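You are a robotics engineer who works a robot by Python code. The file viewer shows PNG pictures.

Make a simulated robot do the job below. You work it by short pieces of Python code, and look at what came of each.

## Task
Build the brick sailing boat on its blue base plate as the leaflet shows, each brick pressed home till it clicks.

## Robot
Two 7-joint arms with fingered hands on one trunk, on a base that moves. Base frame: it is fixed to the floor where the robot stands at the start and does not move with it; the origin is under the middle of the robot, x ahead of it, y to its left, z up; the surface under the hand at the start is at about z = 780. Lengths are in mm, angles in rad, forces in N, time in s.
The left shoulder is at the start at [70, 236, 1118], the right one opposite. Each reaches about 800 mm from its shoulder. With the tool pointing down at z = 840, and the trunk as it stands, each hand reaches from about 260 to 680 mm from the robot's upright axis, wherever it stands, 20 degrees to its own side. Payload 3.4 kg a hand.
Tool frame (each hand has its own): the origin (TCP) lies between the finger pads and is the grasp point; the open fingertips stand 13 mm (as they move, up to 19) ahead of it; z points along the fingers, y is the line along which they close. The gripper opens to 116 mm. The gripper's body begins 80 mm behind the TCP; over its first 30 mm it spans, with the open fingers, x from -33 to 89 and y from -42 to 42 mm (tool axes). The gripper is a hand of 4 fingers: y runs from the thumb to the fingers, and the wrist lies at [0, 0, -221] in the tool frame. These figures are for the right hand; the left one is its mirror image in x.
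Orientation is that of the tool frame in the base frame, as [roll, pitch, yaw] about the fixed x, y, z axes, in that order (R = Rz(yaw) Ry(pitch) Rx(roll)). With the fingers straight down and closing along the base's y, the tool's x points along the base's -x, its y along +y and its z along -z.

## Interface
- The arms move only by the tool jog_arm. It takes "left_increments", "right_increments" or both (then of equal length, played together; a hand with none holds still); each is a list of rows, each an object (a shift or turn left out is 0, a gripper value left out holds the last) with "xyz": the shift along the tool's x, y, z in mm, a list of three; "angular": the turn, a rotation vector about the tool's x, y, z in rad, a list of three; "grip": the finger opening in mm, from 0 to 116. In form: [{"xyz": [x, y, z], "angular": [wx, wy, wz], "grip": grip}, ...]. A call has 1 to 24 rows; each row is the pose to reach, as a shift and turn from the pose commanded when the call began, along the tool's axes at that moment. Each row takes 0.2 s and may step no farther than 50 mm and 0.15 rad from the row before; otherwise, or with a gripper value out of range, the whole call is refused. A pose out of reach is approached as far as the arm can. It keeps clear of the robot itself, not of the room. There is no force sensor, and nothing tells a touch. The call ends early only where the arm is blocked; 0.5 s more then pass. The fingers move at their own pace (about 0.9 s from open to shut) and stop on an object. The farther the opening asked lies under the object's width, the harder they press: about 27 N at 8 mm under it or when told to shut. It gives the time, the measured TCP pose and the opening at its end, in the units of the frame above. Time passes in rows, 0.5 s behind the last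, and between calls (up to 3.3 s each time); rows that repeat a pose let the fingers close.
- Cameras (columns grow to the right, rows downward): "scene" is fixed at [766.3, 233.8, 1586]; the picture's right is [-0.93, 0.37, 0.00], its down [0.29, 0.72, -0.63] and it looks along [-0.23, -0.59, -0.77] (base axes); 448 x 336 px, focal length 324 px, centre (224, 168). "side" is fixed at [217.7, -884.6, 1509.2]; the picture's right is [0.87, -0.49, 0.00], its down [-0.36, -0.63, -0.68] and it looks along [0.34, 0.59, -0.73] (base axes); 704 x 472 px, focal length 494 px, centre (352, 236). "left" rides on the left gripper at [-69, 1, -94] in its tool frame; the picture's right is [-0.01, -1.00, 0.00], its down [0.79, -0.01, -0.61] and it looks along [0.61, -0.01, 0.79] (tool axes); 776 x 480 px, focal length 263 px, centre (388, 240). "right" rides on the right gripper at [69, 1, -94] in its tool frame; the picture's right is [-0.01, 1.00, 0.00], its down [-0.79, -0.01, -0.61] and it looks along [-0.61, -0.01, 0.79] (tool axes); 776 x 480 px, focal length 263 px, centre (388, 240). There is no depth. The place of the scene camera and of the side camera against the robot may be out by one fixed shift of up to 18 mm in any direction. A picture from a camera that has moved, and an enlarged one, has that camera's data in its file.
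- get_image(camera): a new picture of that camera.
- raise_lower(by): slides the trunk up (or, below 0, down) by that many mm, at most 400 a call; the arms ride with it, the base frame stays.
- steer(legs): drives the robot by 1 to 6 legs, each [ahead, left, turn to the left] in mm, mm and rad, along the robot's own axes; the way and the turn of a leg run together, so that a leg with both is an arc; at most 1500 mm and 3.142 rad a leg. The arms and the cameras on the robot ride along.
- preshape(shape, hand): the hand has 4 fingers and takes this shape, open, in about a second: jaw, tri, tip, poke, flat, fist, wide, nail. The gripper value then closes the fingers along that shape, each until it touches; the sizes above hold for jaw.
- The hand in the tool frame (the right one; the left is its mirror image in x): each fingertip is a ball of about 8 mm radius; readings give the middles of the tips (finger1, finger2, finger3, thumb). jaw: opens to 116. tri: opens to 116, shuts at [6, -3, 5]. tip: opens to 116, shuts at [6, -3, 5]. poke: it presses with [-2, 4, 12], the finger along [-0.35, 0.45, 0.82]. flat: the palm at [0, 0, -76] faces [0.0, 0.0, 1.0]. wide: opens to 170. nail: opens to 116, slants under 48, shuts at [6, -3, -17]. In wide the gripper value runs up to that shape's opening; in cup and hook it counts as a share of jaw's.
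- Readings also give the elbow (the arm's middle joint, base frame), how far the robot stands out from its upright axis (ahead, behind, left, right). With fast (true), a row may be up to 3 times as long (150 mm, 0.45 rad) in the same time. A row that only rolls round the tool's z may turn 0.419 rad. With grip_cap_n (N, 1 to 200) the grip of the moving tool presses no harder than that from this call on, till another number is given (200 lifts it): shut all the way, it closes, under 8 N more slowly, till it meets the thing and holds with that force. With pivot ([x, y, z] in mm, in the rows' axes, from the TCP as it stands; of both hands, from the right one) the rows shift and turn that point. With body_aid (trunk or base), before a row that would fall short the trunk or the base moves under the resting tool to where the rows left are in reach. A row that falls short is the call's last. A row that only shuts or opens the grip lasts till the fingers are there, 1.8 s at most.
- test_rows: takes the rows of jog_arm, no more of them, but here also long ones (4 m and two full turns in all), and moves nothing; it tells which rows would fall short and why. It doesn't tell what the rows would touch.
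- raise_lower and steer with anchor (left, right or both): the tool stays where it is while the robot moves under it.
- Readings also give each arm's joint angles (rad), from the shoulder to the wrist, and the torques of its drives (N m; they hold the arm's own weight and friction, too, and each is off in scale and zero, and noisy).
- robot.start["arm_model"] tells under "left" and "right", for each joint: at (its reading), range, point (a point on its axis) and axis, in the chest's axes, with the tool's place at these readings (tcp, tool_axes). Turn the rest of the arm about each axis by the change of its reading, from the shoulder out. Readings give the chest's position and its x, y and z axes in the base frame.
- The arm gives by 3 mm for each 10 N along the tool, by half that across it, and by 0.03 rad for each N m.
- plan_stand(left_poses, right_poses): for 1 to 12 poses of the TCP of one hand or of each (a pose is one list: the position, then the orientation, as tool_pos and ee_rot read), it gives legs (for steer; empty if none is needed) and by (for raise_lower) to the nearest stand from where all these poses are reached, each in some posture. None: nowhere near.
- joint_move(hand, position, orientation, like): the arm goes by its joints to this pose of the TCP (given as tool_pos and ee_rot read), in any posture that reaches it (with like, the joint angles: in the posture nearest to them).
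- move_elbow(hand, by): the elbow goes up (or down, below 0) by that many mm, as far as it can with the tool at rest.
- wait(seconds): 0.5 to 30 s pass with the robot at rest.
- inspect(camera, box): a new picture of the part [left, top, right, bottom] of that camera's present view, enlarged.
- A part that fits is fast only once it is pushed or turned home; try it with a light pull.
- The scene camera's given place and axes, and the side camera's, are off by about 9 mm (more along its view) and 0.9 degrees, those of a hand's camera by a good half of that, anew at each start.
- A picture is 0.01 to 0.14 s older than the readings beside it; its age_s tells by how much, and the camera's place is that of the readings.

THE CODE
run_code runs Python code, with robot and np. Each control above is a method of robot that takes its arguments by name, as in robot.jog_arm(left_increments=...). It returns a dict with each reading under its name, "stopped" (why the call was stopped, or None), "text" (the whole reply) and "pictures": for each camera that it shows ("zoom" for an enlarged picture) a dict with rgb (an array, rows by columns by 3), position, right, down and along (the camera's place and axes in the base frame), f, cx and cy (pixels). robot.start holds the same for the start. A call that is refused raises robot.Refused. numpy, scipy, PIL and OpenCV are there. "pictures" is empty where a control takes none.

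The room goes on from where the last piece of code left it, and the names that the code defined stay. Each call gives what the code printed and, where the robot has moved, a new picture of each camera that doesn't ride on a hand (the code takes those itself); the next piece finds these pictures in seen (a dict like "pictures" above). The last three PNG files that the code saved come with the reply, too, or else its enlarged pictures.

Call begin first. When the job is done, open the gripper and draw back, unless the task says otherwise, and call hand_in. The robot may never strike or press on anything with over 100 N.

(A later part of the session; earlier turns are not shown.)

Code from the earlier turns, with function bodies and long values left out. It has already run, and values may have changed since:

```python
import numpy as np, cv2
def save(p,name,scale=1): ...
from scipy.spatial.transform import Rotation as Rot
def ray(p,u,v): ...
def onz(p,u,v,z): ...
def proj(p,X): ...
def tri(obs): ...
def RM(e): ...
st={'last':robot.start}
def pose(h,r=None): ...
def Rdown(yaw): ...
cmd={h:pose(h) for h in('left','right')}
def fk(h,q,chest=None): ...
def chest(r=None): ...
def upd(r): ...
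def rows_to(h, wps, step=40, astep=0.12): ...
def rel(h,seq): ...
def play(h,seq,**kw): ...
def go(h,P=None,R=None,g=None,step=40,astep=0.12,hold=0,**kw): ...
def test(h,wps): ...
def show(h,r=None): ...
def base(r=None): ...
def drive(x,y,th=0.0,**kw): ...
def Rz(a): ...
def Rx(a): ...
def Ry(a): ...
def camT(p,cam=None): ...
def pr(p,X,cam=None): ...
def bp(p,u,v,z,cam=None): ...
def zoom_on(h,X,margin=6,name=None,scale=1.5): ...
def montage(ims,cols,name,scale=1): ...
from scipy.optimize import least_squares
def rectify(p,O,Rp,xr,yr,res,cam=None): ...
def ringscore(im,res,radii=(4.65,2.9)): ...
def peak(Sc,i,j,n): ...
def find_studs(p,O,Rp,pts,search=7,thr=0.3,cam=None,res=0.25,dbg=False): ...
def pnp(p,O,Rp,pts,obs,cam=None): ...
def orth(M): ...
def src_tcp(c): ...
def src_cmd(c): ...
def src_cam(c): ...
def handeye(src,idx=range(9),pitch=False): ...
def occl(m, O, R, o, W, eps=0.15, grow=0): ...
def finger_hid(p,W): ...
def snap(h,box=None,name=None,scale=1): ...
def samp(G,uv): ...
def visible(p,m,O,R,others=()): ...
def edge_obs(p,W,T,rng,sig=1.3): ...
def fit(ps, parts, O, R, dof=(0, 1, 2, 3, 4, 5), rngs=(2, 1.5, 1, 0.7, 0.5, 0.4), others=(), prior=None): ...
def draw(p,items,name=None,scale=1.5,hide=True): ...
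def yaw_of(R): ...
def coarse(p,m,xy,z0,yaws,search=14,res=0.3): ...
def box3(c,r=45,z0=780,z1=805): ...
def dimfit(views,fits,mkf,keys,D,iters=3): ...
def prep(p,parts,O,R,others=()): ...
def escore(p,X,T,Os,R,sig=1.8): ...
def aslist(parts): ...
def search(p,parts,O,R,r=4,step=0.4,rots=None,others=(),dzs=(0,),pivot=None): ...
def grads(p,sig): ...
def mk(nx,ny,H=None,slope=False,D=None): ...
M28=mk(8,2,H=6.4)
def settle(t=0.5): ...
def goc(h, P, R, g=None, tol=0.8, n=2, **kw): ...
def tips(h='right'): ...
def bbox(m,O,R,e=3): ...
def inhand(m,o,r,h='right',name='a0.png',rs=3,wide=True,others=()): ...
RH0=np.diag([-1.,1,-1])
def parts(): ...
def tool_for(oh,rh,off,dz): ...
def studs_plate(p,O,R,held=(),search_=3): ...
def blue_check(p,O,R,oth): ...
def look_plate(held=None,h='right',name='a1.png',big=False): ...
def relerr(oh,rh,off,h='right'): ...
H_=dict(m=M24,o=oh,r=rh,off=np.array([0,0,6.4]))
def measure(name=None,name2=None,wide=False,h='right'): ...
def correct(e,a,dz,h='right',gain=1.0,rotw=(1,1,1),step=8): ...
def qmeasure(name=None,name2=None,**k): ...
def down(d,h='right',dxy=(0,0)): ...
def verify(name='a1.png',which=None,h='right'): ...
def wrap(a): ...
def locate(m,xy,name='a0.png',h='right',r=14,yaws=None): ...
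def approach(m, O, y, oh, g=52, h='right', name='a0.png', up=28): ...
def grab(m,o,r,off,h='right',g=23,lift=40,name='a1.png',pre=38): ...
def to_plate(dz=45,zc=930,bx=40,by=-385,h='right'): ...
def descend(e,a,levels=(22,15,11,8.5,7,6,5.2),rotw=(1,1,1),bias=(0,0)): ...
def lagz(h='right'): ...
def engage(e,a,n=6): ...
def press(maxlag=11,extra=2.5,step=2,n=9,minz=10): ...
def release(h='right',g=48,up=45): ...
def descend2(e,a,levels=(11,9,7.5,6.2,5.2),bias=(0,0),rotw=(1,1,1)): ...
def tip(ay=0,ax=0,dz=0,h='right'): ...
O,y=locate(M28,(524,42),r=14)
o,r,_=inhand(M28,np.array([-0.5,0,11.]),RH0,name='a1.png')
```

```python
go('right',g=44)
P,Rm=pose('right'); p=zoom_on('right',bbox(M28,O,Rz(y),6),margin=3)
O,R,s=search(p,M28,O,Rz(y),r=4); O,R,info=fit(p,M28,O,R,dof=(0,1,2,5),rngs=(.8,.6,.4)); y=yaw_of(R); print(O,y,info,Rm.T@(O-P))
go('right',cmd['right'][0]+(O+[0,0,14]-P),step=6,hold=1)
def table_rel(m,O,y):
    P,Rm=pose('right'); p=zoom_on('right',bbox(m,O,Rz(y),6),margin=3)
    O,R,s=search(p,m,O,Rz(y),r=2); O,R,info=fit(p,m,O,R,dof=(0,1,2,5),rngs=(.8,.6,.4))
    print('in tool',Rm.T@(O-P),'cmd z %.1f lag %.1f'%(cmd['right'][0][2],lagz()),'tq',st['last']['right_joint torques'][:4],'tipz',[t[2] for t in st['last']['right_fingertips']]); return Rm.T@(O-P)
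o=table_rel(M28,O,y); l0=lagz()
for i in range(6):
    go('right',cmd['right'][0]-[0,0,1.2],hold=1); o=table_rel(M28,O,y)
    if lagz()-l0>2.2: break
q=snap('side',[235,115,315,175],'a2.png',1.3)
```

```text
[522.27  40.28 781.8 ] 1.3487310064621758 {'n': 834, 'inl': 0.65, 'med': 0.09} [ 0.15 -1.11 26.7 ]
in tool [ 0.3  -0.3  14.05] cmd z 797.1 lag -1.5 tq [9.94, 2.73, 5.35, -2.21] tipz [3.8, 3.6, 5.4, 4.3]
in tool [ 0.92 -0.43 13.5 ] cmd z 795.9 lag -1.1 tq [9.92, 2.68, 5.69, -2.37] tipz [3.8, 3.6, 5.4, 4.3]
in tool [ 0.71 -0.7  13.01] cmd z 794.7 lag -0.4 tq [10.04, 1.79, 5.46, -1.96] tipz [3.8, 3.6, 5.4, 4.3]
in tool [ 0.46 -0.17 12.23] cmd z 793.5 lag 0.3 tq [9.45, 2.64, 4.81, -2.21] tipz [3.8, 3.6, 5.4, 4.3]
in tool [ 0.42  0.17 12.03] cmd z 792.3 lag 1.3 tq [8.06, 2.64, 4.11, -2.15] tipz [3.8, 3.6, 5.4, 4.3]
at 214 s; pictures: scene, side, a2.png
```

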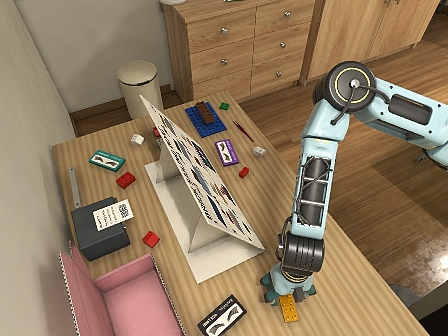

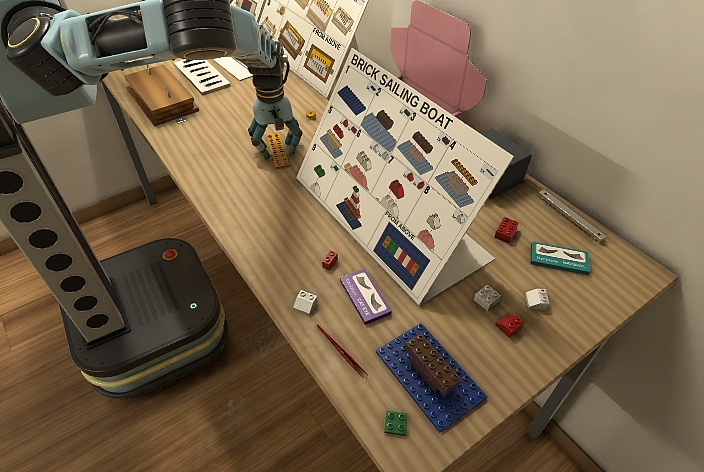

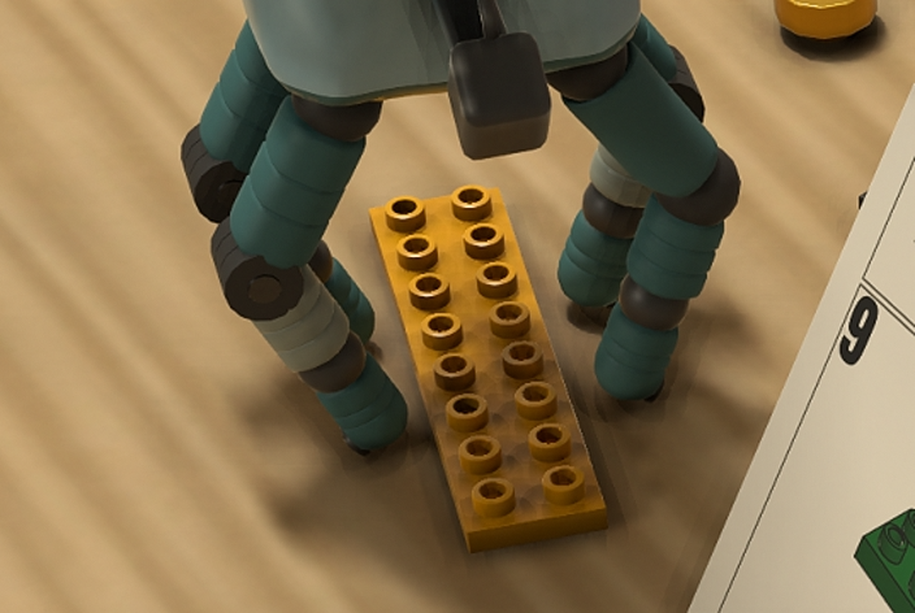

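```python
go('right',cmd['right'][0]+[0,0,1.2],hold=1)
go('right',g=20,hold=6,grip_cap_n=7); tips(); o=table_rel(M28,O,y)
p=snap('right',[308,170,468,269],'a0.png',1.5)
go('right',cmd['right'][0]+[0,0,6],step=3,hold=1); tips()
p=snap('right',[308,170,468,269],'a1.png',1.5)
o,r,_=inhand(M28,o,RH0,name='a2.png')
```

```text
tips [[18.7, 20.2, 4.0], [-19.9, 20.3, 3.5], [-19.2, -18.9, 4.4], [18.5, -18.7, 3.6]] open 26.4
in tool [ 0.76 -0.06 13.25] cmd z 793.5 lag 2.6 tq [8.67, 2.25, 4.18, -2.39] tipz [4.0, 3.5, 4.4, 3.6]
   tips [[19.0, 12.0, 2.4], [-18.8, 11.9, 2.8], [-19.3, -13.1, 3.0], [18.9, -13.4, 2.4]] open 18.7
in hand [ 3.47 -0.85 13.98] tilt/yaw mrad [-5.55 31.76  6.71] {'n': 599, 'inl': 0.33, 'med': 0.13}
at 218 s; pictures: scene, side, a0.png, a1.png, a2.png
```

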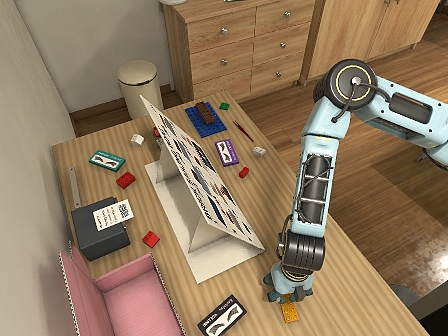

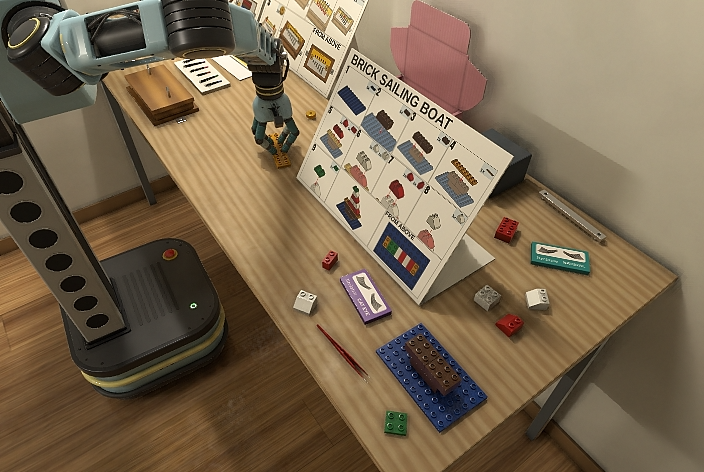

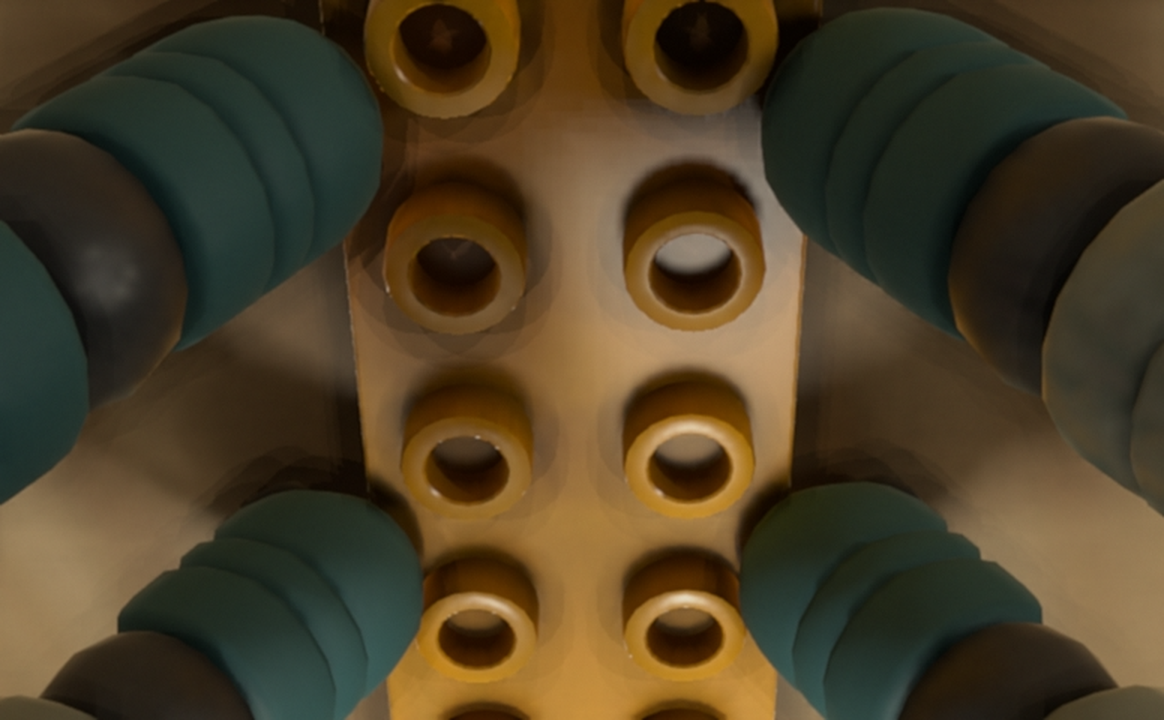

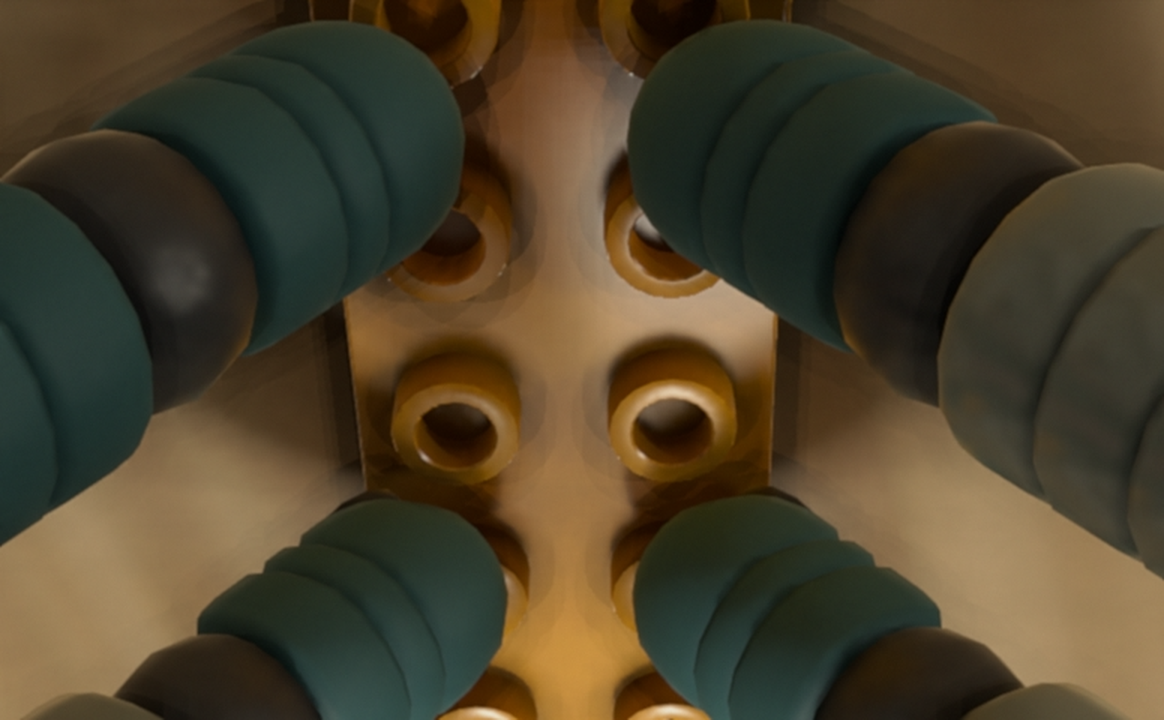

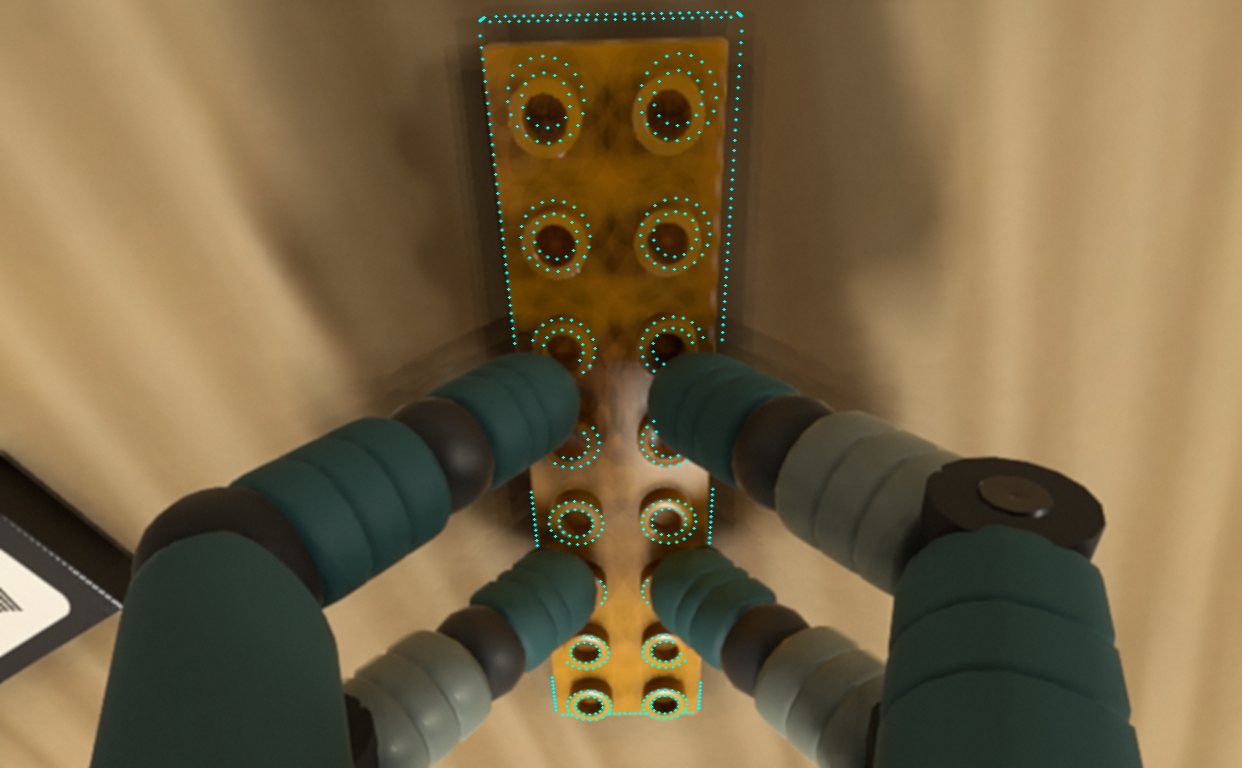

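```python
go('right',g=44); go('right',cmd['right'][0]+[0,0,25],step=10)
upd(robot.preshape(shape='nail',hand='right')); go('right',g=43,hold=2); tips()
P,Rm=pose('right'); p=zoom_on('right',bbox(M28,O,Rz(y),6),margin=3)
O,R,s=search(p,M28,O,Rz(y),r=4,rots=[Rz(a) for a in(-.02,0,.02)]); O,R,info=fit(p,M28,O,R,dof=(0,1,2,5),rngs=(.8,.6,.4)); y=yaw_of(R); print(O,y,info,Rm.T@(O-P))
dR=Rz(wrap(y-np.pi-yaw_of(Rm)))
go('right',cmd['right'][0]+(O+[0,0,0]-P),dR@cmd['right'][1],step=8,hold=1)
o=table_rel(M28,O,y); l0=lagz()
q=snap('side',[235,115,315,175],'a1.png',1.3)
for i in range(10):
    go('right',cmd['right'][0]-[0,0,1.5]+cmd['right'][1]@(o*[.5,.5,0]),hold=1); o=table_rel(M28,O,y)
    if lagz()-l0>2.0: break
q=snap('side',[235,115,315,175],'a2.png',1.3); p=snap('right',[288,170,488,294],'a0.png',1.5)
```

```text
tips [[19.1, 26.7, -15.3], [-19.0, 26.8, -15.4], [-18.8, -27.5, -14.8], [18.6, -27.2, -14.9]] open 42.7
[524.19  40.4  781.14] 1.3833749151600339 {'n': 835, 'inl': 0.68, 'med': 0.081} [ 0.64 -1.94 42.56]
in tool [-0.41  1.32 -0.98] cmd z 781.9 lag -1.8 tq [9.95, 2.51, 5.62, -2.04] tipz [-15.3, -15.4, -14.8, -14.9]
in tool [-0.29  0.2  -2.36] cmd z 780.4 lag -0.5 tq [10.13, 2.48, 5.26, -1.81] tipz [-15.3, -15.4, -14.8, -14.9]
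in tool [-0.7   0.57 -4.07] cmd z 778.9 lag -1.5 tq [10.16, 2.42, 5.46, -2.14] tipz [-15.3, -15.4, -14.8, -14.9]
in tool [-0.05  0.28 -5.43] cmd z 777.4 lag -1.6 tq [10.06, 2.5, 5.41, -2.22] tipz [-15.3, -15.4, -14.8, -14.9]
in tool [ 0.37  0.41 -6.51] cmd z 775.9 lag -0.5 tq [10.17, 1.59, 5.27, -2.34] tipz [-15.3, -15.4, -14.8, -14.9]
in tool [ 0.04  0.43 -7.02] cmd z 774.4 lag 0.6 tq [8.99, 1.68, 4.61, -1.84] tipz [-15.3, -15.4, -14.8, -14.9]
at 227 s; pictures: scene, side, a1.png, a2.png, a0.png
```

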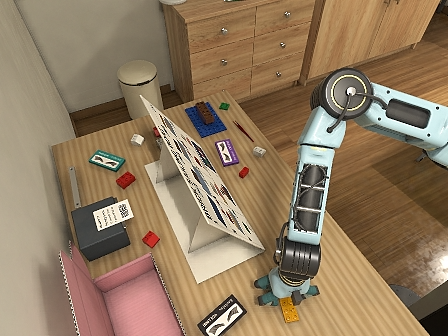

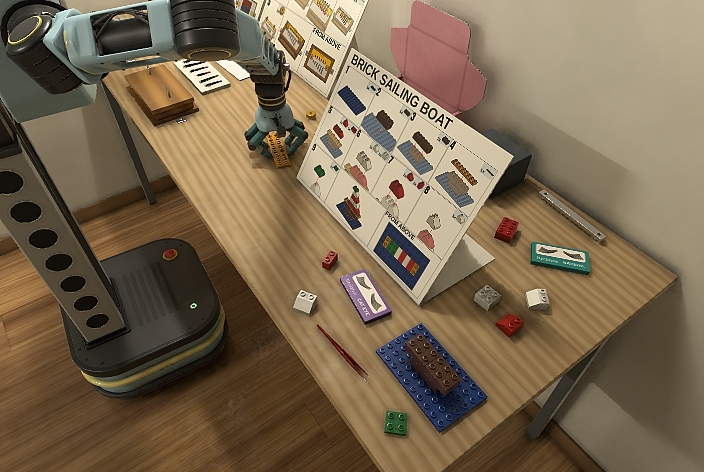

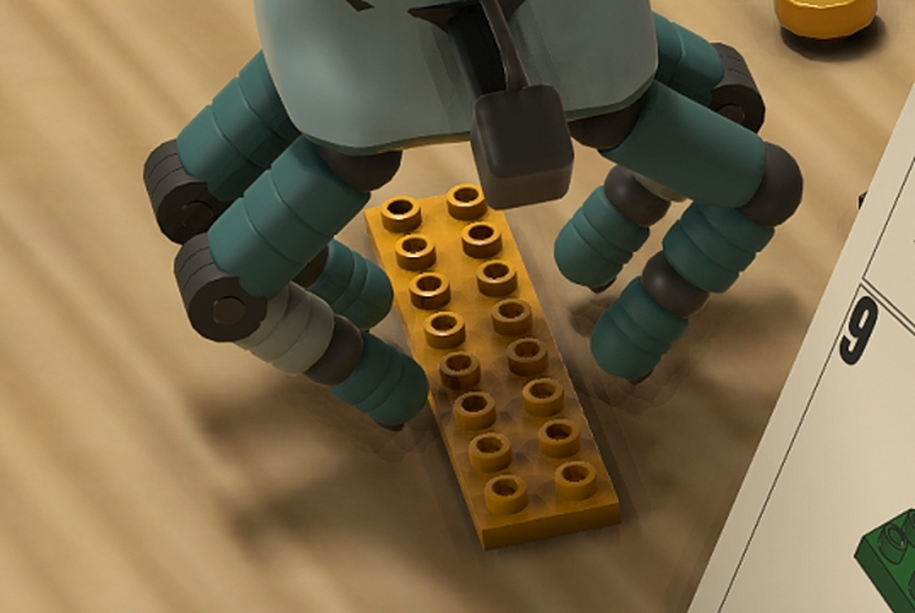

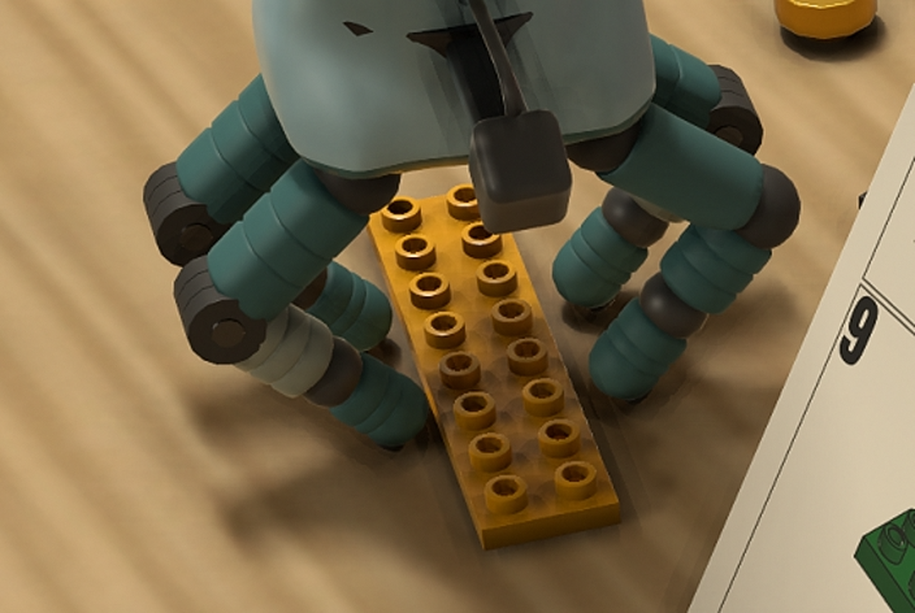

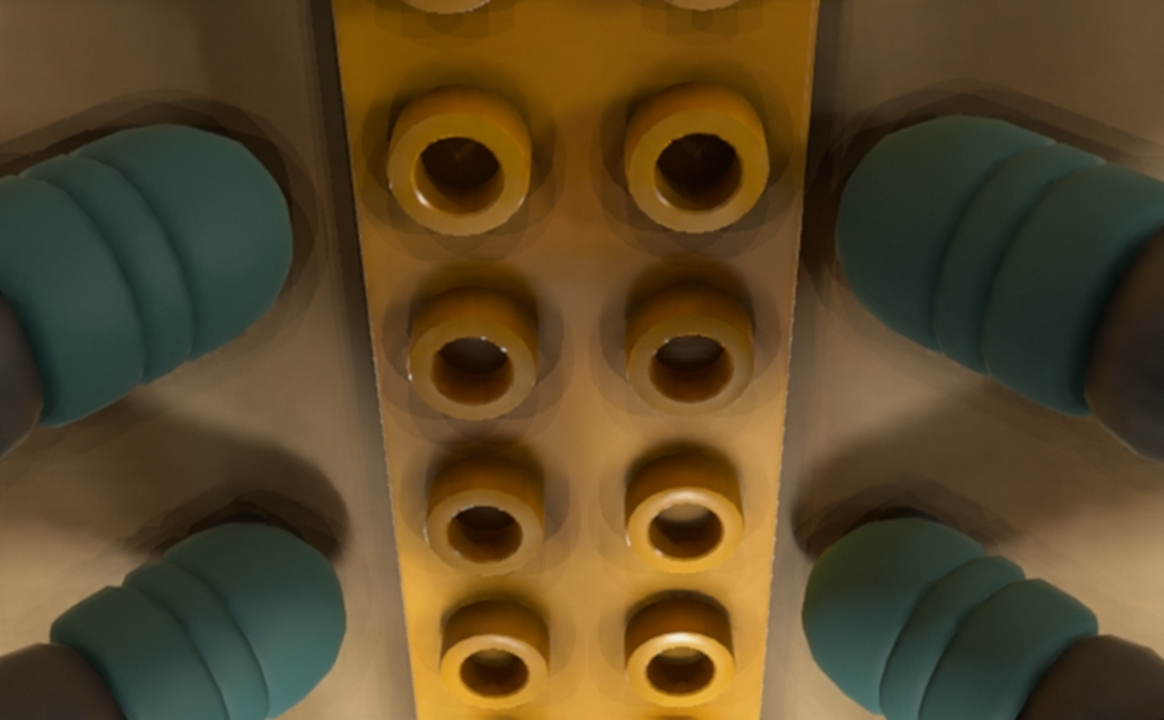

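```python
go('right',cmd['right'][0]-[0,0,2.0],g=22,hold=6,grip_cap_n=7); tips(); o=table_rel(M28,O,y)
p=snap('right',[288,170,488,294],'a0.png',1.3)
for i in range(3):
    go('right',cmd['right'][0]+[0,0,4],hold=1); tips(); print(lagz())
p=snap('right',[288,170,488,294],'a1.png',1.3)
q=snap('side',[235,115,315,175],'a2.png',1.3)
```

```text
tips [[19.0, 17.8, -18.8], [-18.5, 17.8, -18.9], [-19.4, -17.4, -19.1], [18.9, -17.9, -18.3]] open 23.0
in tool [ 0.47 -0.42 -6.76] cmd z 772.4 lag 2.5 tq [8.08, 1.47, 3.43, -1.82] tipz [-18.8, -18.9, -19.1, -18.3]
   tips [[19.2, 17.2, -17.3], [-18.8, 17.2, -18.0], [-19.6, -18.7, -18.1], [18.9, -17.9, -18.3]] open 21.3
0.46076104621033664
   tips [[19.6, 19.4, -17.2], [-19.7, 18.9, -17.6], [-19.3, -18.2, -17.2], [19.0, -18.9, -16.8]] open 21.5
-0.5392389537896634
   tips [[19.6, 19.4, -17.2], [-19.7, 18.9, -17.6], [-19.3, -18.2, -17.2], [19.0, -18.9, -16.8]] open 21.7
-0.9392389537896406
at 232 s; pictures: scene, side, a0.png, a1.png, a2.png
```

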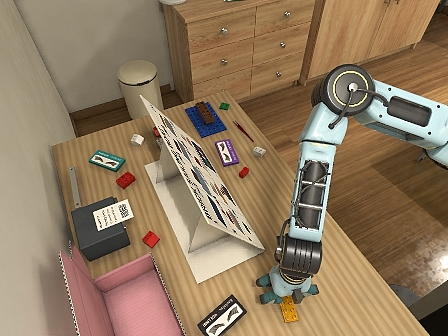

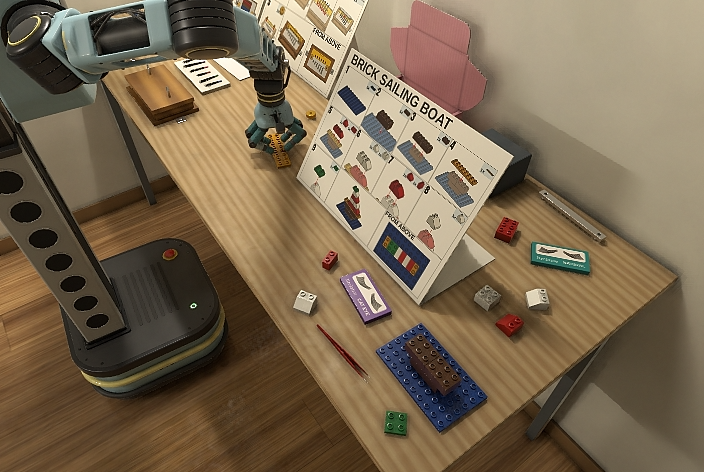

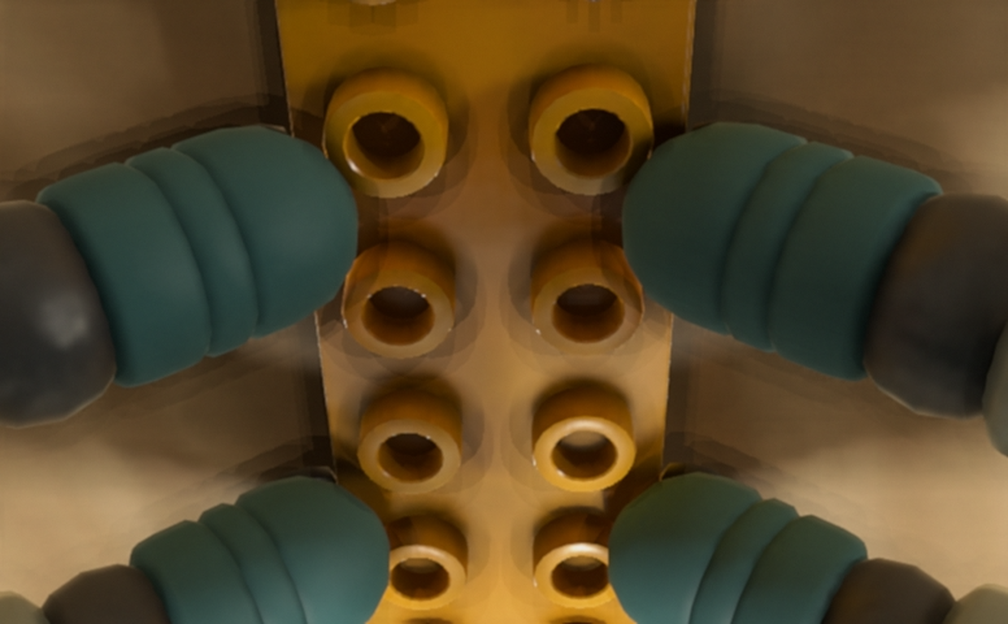

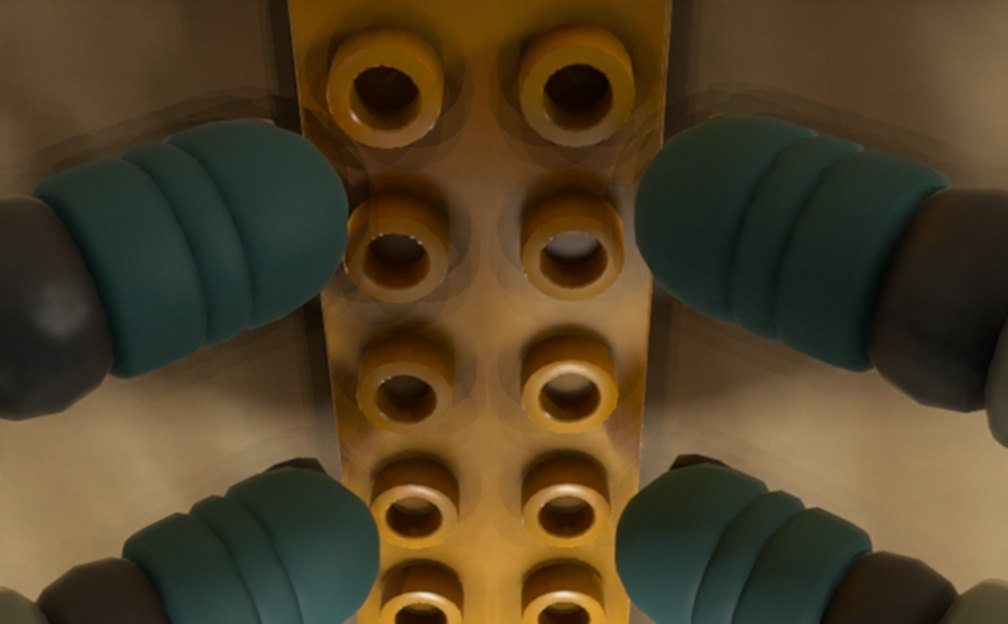

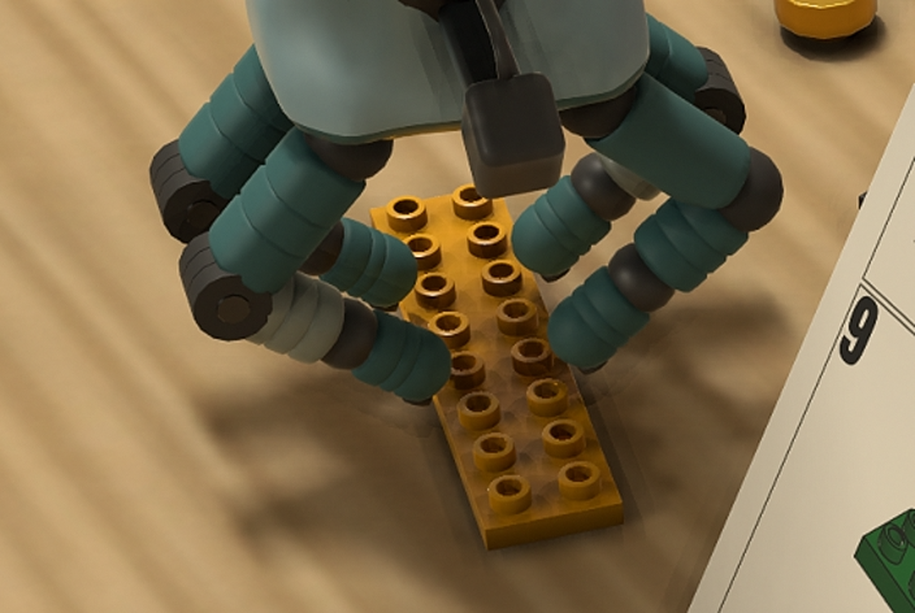

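```python
def trel(m,o,r=RH0,zs=(-6,-4,-2,0,2,4,6,8),name=None,tag=''):
    P,Rm=pose('right'); O=P+Rm@o; R=Rm@r; p=zoom_on('right',bbox(m,O,R,6),margin=5)
    O,R,s=search(p,m,O,R,r=2.5,step=0.5,dzs=zs); O,R,info=fit(p,m,O,R,rngs=(1,.8,.6,.4,.4))
    o,r=Rm.T@(O-P),Rm.T@R; t=np.array(st['last']['right_fingertips'])
    print(tag,'in tool',o,np.round(1000*Rot.from_matrix(RH0.T@r).as_rotvec()),'inl',info['inl'],'z %.1f lag %.1f'%(O[2],lagz()),'tips y',np.abs(t[:,1]).mean().round(1),'z',t[:,2].mean().round(1),'open',st['last']['right_opening'])
    if name: draw(p,[(m,O,R)],name,1.4)
    return o,r
def straddle(m,O,y,zt,g,ox=0):
    go('right',g=g,hold=2,grip_cap_n=200)
    P,Rm=pose('right'); p=zoom_on('right',bbox(m,O,Rz(y),6),margin=3)
    O,R,s=search(p,m,O,Rz(y),r=4,rots=[Rz(a) for a in(-.03,0,.03)]); O,R,info=fit(p,m,O,R,dof=(0,1,2,5),rngs=(.8,.6,.4)); y=yaw_of(R); print(O,y,info)
    dR=Rz(wrap(y-np.pi-yaw_of(Rm)))
    go('right',cmd['right'][0]+(O+[0,0,zt+8]-Rz(y)@RH0.T@[ox,0,0]-P),dR@cmd['right'][1],step=8,hold=1)
    o=table_rel(m,O,y)
    go('right',cmd['right'][0]+cmd['right'][1]@(o-[ox,0,zt+2]),step=3,hold=1); o=table_rel(m,O,y)
    go('right',cmd['right'][0]+cmd['right'][1]@((o-[ox,0,zt])*[.6,.6,1]),step=3,hold=1); o=table_rel(m,O,y)
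    return O,y,o
go('right',g=44,grip_cap_n=200); go('right',cmd['right'][0]+[0,0,40],step=10)
upd(robot.preshape(shape='jaw',hand='right'))
O,y,o=straddle(M28,O,y,11.5,38)
go('right',g=30,hold=3); o,r=trel(M28,o,tag='closed')
for i in range(3):
    go('right',cmd['right'][0]+[0,0,3],hold=1); o,r=trel(M28,o,r,name='a0.png',tag='lift')
```

```text
[524.73  39.33 781.33] 1.3797983524884962 {'n': 836, 'inl': 0.67, 'med': 0.093}
in tool [ 0.61 -0.97 18.83] cmd z 801.5 lag -1.6 tq [10.01, 2.4, 5.29, -2.13] tipz [4.8, 4.1, 4.0, 4.7]
in tool [-0.15 -0.06 13.81] cmd z 796.1 lag -1.2 tq [10.06, 2.58, 5.38, -2.31] tipz [4.8, 4.1, 4.0, 4.7]
in tool [-0.6  -0.4  12.38] cmd z 793.8 lag 0.1 tq [9.96, 2.65, 5.39, -2.4] tipz [4.8, 4.1, 4.0, 4.7]
closed in tool [-0.31 -0.17 12.64] [-3. -3. -0.] inl 0.63 z 781.6 lag 0.4 tips y 23.3 z 5.0 open 29.9
lift in tool [-0.71 -0.57 14.26] [-3. -1. -3.] inl 0.62 z 782.3 lag -0.2 tips y 23.3 z 5.0 open 29.0
lift in tool [-0.54 -0.97 17.56] [-6.  0. -3.] inl 0.62 z 781.2 lag -1.0 tips y 23.3 z 5.0 open 29.0
lift in tool [-0.24 -0.81 19.38] [-4. -1. -3.] inl 0.62 z 782.1 lag -1.3 tips y 23.3 z 5.0 open 29.0
at 243 s; pictures: scene, side, a0.png
```

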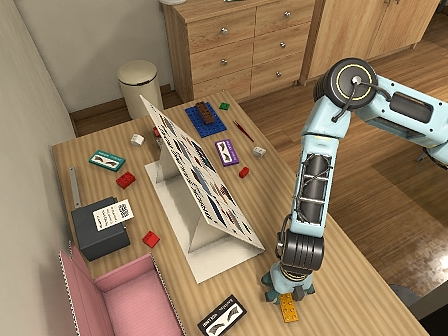

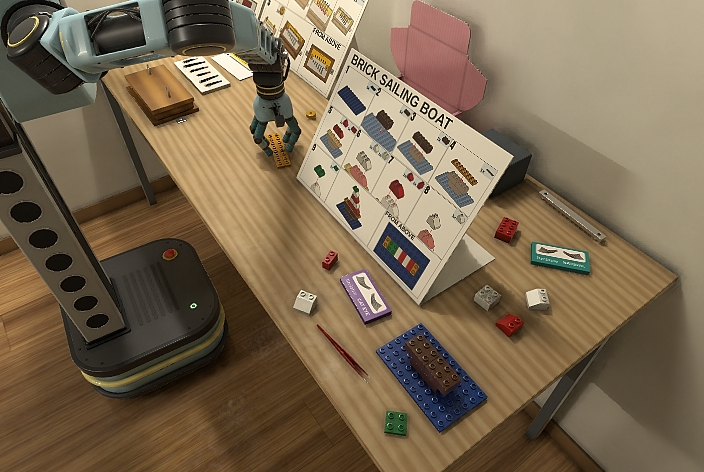

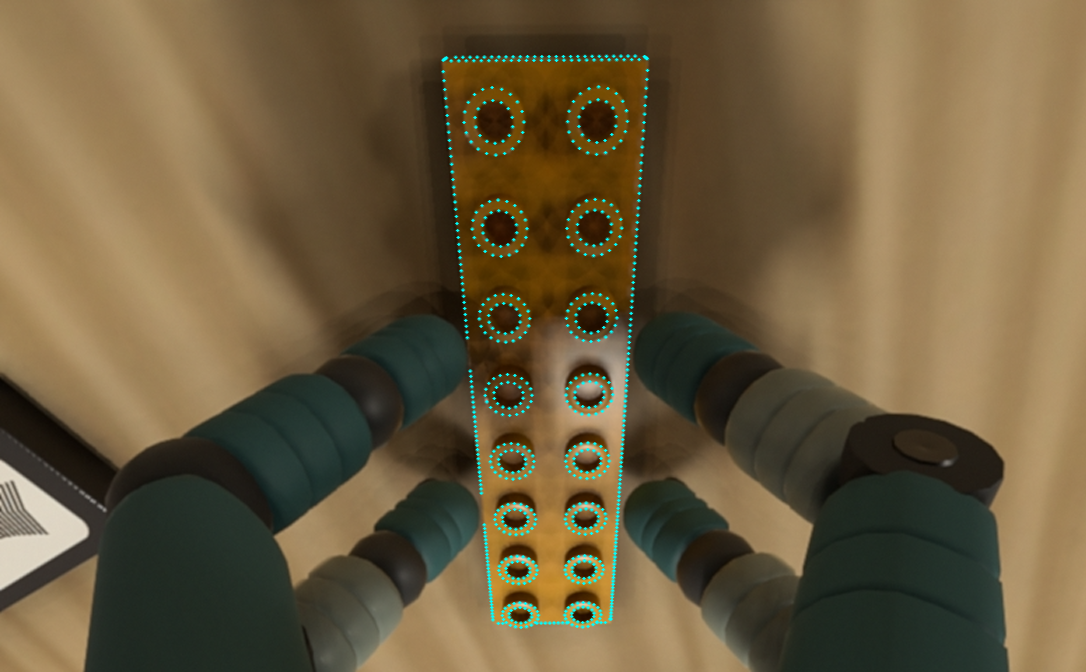

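```python
for g,pre in((27,1.5),(23,3)):
    O,y,o=straddle(M28,O,y,12,38)
    go('right',cmd['right'][0]-[0,0,pre],hold=1); o,r=trel(M28,o,tag='preload',zs=(-1,0,1))
    go('right',g=g,hold=3); o,r=trel(M28,o,tag='closed %d'%g,zs=(-1,0,1))
    for i in range(5):
        go('right',cmd['right'][0]+[0,0,2],hold=0); o,r=trel(M28,o,r,name='a0.png',tag='lift',zs=(-1,0,1,2,3,4))
    if o[2]<14: break
```

```text
[524.8   39.25 782.04] 1.3752518271805718 {'n': 832, 'inl': 0.64, 'med': 0.093}
in tool [-0.36 -0.45 20.28] cmd z 803.1 lag -0.5 tq [9.93, 2.76, 5.75, -2.46] tipz [5.9, 4.9, 4.9, 5.3]
in tool [ 0.45  0.49 13.84] cmd z 796.8 lag -1.3 tq [10.17, 1.78, 5.25, -2.26] tipz [5.9, 4.9, 4.9, 5.3]
in tool [-0.26  1.18 12.66] cmd z 795.0 lag -0.4 tq [10.15, 2.62, 5.33, -2.43] tipz [5.9, 4.9, 4.9, 5.3]
preload in tool [ 0.15  1.12 12.2 ] [-4. -1. -3.] inl 0.63 z 781.9 lag 0.6 tips y 26.8 z 4.6 open 39.7
closed 27 in tool [ 0.94 -0.19 14.74] [-4. -1.  3.] inl 0.59 z 782.0 lag 3.2 tips y 17.0 z 3.6 open 25.7
lift in tool [ 0.45  0.32 11.13] [-123.    2.   -9.] inl 0.64 z 783.3 lag -1.1 tips y 23.0 z 5.2 open 27.2
lift in tool [ 0.5  -0.29 12.05] [-164.    1.  -14.] inl 0.64 z 784.7 lag -0.8 tips y 21.8 z 4.7 open 26.2
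lift in tool [ 0.68  0.36 15.24] [-56.   0.  -8.] inl 0.65 z 782.0 lag -2.3 tips y 20.9 z 4.7 open 26.5
lift in tool [ 0.45  0.15 17.9 ] [-2. -1. -7.] inl 0.6 z 782.4 lag -1.2 tips y 20.7 z 5.1 open 26.2
lift in tool [ 1.18  0.13 20.4 ] [-4.  0. -8.] inl 0.62 z 781.8 lag -1.3 tips y 21.3 z 5.5 open 26.1
[525.18  39.26 781.68] 1.3711984835177982 {'n': 834, 'inl': 0.66, 'med': 0.088}
in tool [-0.75  0.61 19.96] cmd z 803.0 lag -2.4 tq [10.95, 1.74, 5.81, -2.47] tipz [4.7, 4.5, 5.4, 4.4]
in tool [-0.51  0.54 14.36] cmd z 797.1 lag -0.8 tq [10.0, 2.63, 5.39, -2.23] tipz [4.7, 4.5, 5.4, 4.4]
in tool [ 0.38 -0.71 12.85] cmd z 794.7 lag -1.7 tq [9.97, 2.67, 5.45, -2.26] tipz [4.7, 4.5, 5.4, 4.4]
preload in tool [ 0.45 -0.84 12.06] [-3. -1.  1.] inl 0.67 z 782.4 lag 2.8 tips y 27.3 z 4.8 open 38.0
closed 23 in tool [ 0.96 -0.52 13.22] [-1. -2. -7.] inl 0.62 z 780.8 lag 2.3 tips y 19.4 z 4.1 open 25.7
lift in tool [ 0.79 -0.35 13.46] [-2. -2. -7.] inl 0.61 z 780.8 lag 0.6 tips y 19.2 z 4.0 open 26.2
lift in tool [ 0.81 -0.28 14.53] [-3.  1. -5.] inl 0.57 z 781.3 lag 0.1 tips y 17.9 z 3.4 open 25.1
lift in tool [ 0.8  -0.5  15.67] [-3.  2. -5.] inl 0.59 z 781.2 lag -0.8 tips y 16.4 z 3.2 open 22.1
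lift in tool [ 0.63 -0.89 16.16] [-4.  0. -5.] inl 0.58 z 781.1 lag -2.4 tips y 18.5 z 3.5 open 22.9
lift in tool [ 1.05  0.14 19.05] [-2. -1. -3.] inl 0.59 z 781.7 lag -1.0 tips y 19.3 z 5.2 open 21.1
at 261 s; pictures: scene, side, a0.png
```

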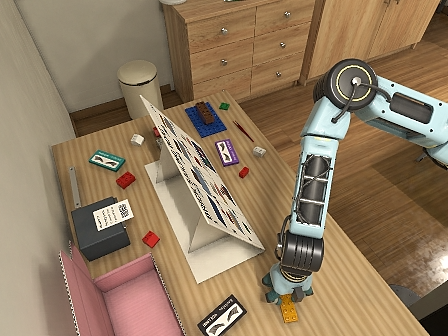

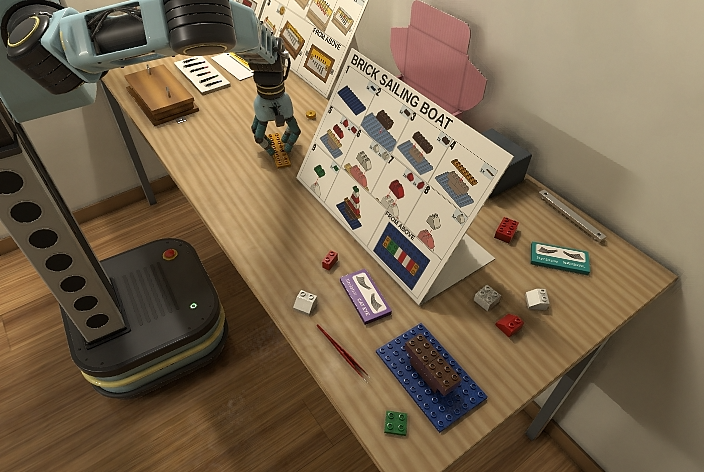

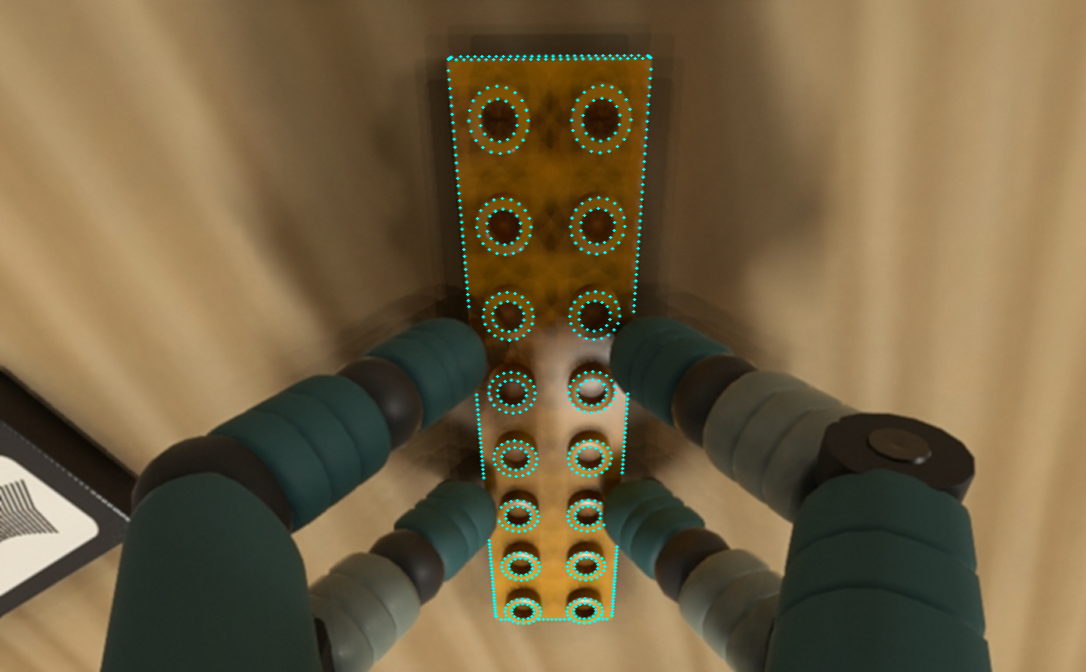

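```python
go('right',g=50); go('right',cmd['right'][0]+[0,0,70],step=15)
drive(10,230)
goc('right',[350,40,880],Rdown(-np.pi+0.1),g=90); show('right')
p=snap('right',name='a0.png',scale=1.5); pe=p
```

```text
base [ 12.5 227.8  -0. ]
right P [349.9  39.8 881. ] e [3.137, 0.0, -3.044] open 90.6 dP(meas-cmd) [-1.56  2.03 -0.68] dR mrad [ 4.57  0.45 -2.41] 
   q [-0.702, 2.323, 0.6, 2.379, 1.812, -1.011, -0.457] elb [227.3, -196.3, 1259.4]
at 268 s; pictures: scene, side, a0.png
```

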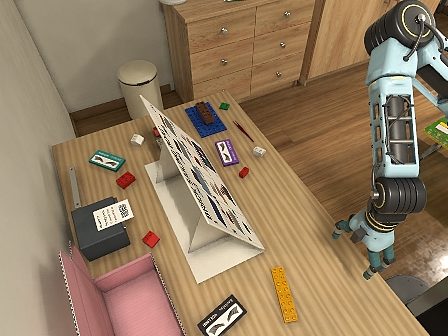

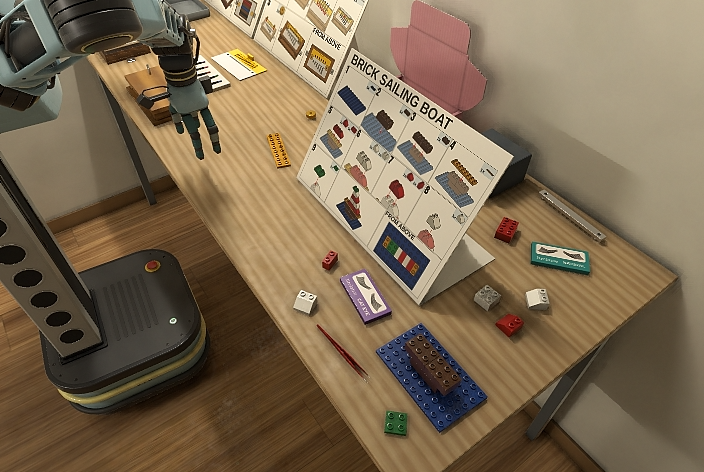

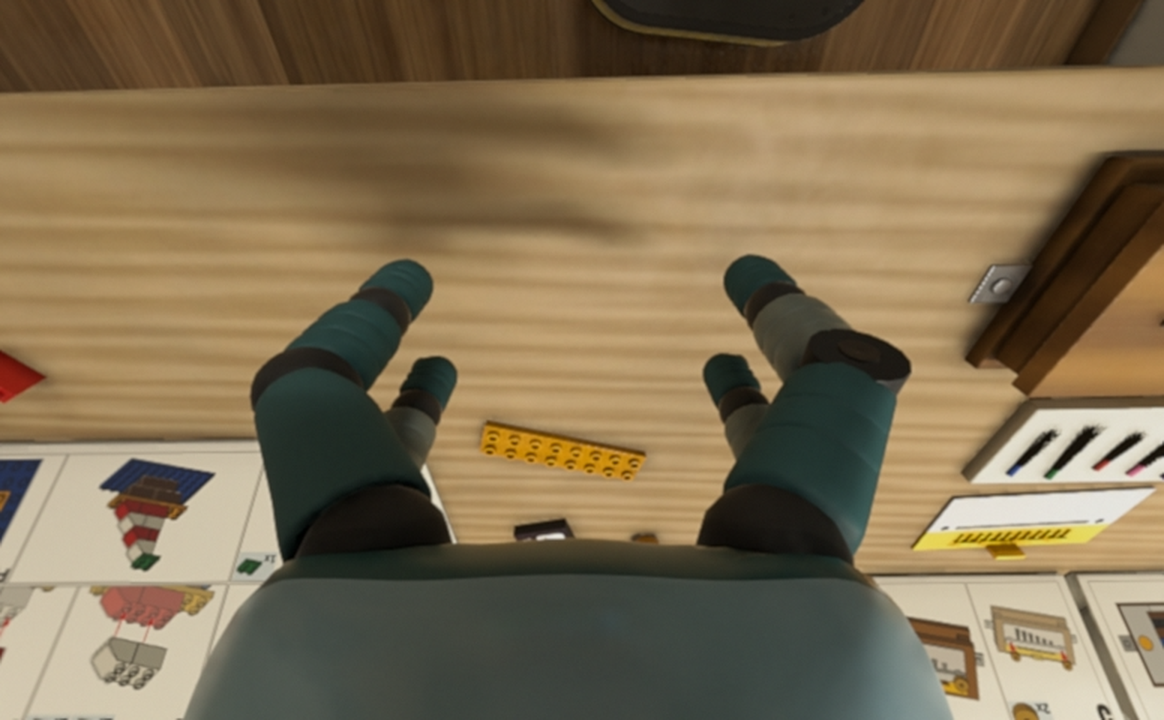

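```python
def find_edge(p,A,B,rng=5,n=60,z=781.3):
    A=np.array([A[0],A[1],z]);B=np.array([B[0],B[1],z]); T=np.tile((B-A)/np.linalg.norm(B-A),(n,1)); W=A+np.linspace(0,1,n)[:,None]*(B-A)
    q,nn,w,sc=edge_obs(p,W,T,rng,sig=1.3); X=np.array([bp(p,u,v,z) for u,v in q]); ok=(w>0.3)&~finger_hid(p,W)
    s=least_squares(lambda x:(X[ok,0]-x[0]-x[1]*X[ok,1]),[A[0],0],loss='cauchy',f_scale=0.3,x_scale=[1,.01]); 
    print('edge x = %.2f + %.4f y'%tuple(s.x),'n',ok.sum(),'med',np.median(abs(s.fun)).round(2)); return s.x
A=bp(pe,100/1.5,91/1.5,781.3);B=bp(pe,1000/1.5,69/1.5,781.3); print(A,B)
ED=find_edge(pe,A,B,3)
q=snap('right',[300,20,476,129],'a0.png',1.3)
ED2=find_edge(q,[ED[0]+ED[1]*0,0],[ED[0]+ED[1]*70,70],2)
```

```text
[ 306.22 -172.75  781.3 ] [264.34 211.27 781.3 ]
edge x = 287.13 + -0.1069 y n 60 med 0.18
edge x = 287.16 + -0.1105 y n 60 med 0.01
at 268 s; pictures: a0.png
```

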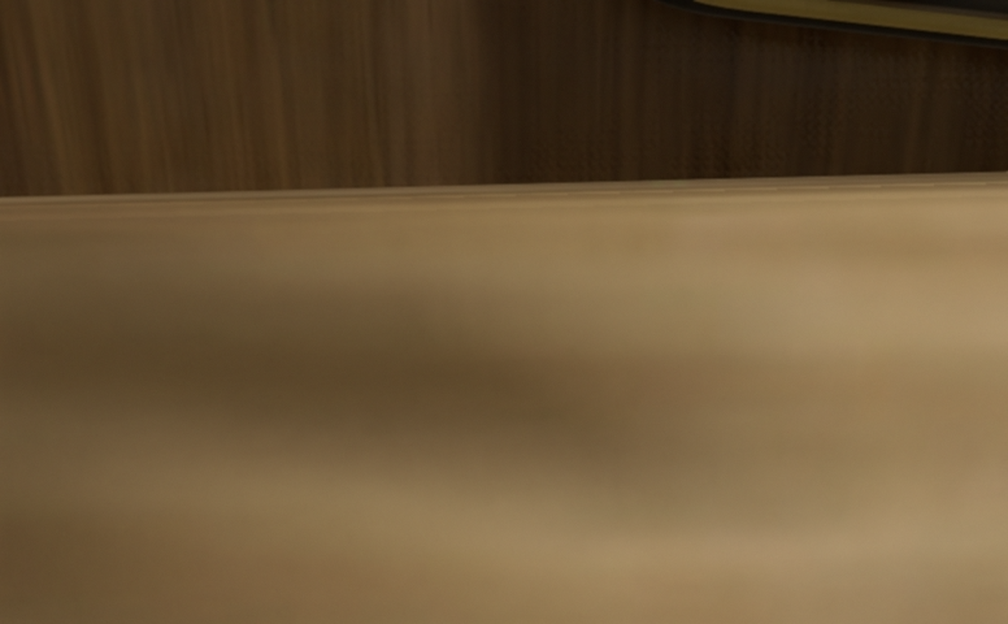

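```python
Rt=Rz(y)@RH0.T
goc('right',O-Rt@[19,0,0]+[0,0,45],Rt,g=40)
O,y,o=straddle(M28,O,y,12.8,38,ox=19)
go('right',g=25,hold=3); o,r=trel(M28,o,tag='closed',zs=(-1,0,1))
def drag(m,o,r,Ot,yt,step=10,astep=0.05):
    P,Rm=pose('right'); On=P+Rm@o; yn=yaw_of(Rm@r); dR=Rz(wrap(yt-yn)); R2=dR@cmd['right'][1]
    Oc=cmd['right'][0]+cmd['right'][1]@o; d=np.array([Ot[0]-On[0],Ot[1]-On[1],0])
    go('right',Oc+d-R2@o,R2,step=step,astep=astep,hold=1)
    o,r=trel(m,o,r,tag='drag',zs=(-1,0,1,2),name='a0.png'); P,Rm=pose('right'); print('   at',P+Rm@o,'yaw %.3f'%yaw_of(Rm@r)); return o,r
o,r=drag(M28,o,r,(500,38),1.2)
```

```text
[524.21  39.91 781.47] 1.3694748680725677 {'n': 877, 'inl': 0.59, 'med': 0.097}
in tool [  4.08 -21.23  52.45] cmd z 780.4 lag 52.8 tq [11.38, 1.21, 5.87, -3.03] tipz [4.4, 3.2, 3.4, 5.2]
in tool [  3.8  -20.26  50.77] cmd z 742.8 lag 88.9 tq [11.26, 2.01, 5.7, -3.05] tipz [4.4, 3.2, 3.4, 5.2]
in tool [  2.86 -20.41  49.25] cmd z 704.8 lag 125.2 tq [11.35, 1.15, 5.68, -2.57] tipz [4.4, 3.2, 3.4, 5.2]
closed in tool [  2.46 -22.7   50.1 ] [-45.   6.   7.] inl 0.15 z 780.0 lag 125.2 tips y 20.2 z 4.7 open 25.5
drag in tool [  1.3  -25.36  50.08] [-56. -14.  10.] inl 0.09 z 780.1 lag 125.2 tips y 20.2 z 4.7 open 25.5
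   at [504.52  47.08 780.1 ] yaw 1.206
at 278 s; pictures: scene, side, a0.png
```

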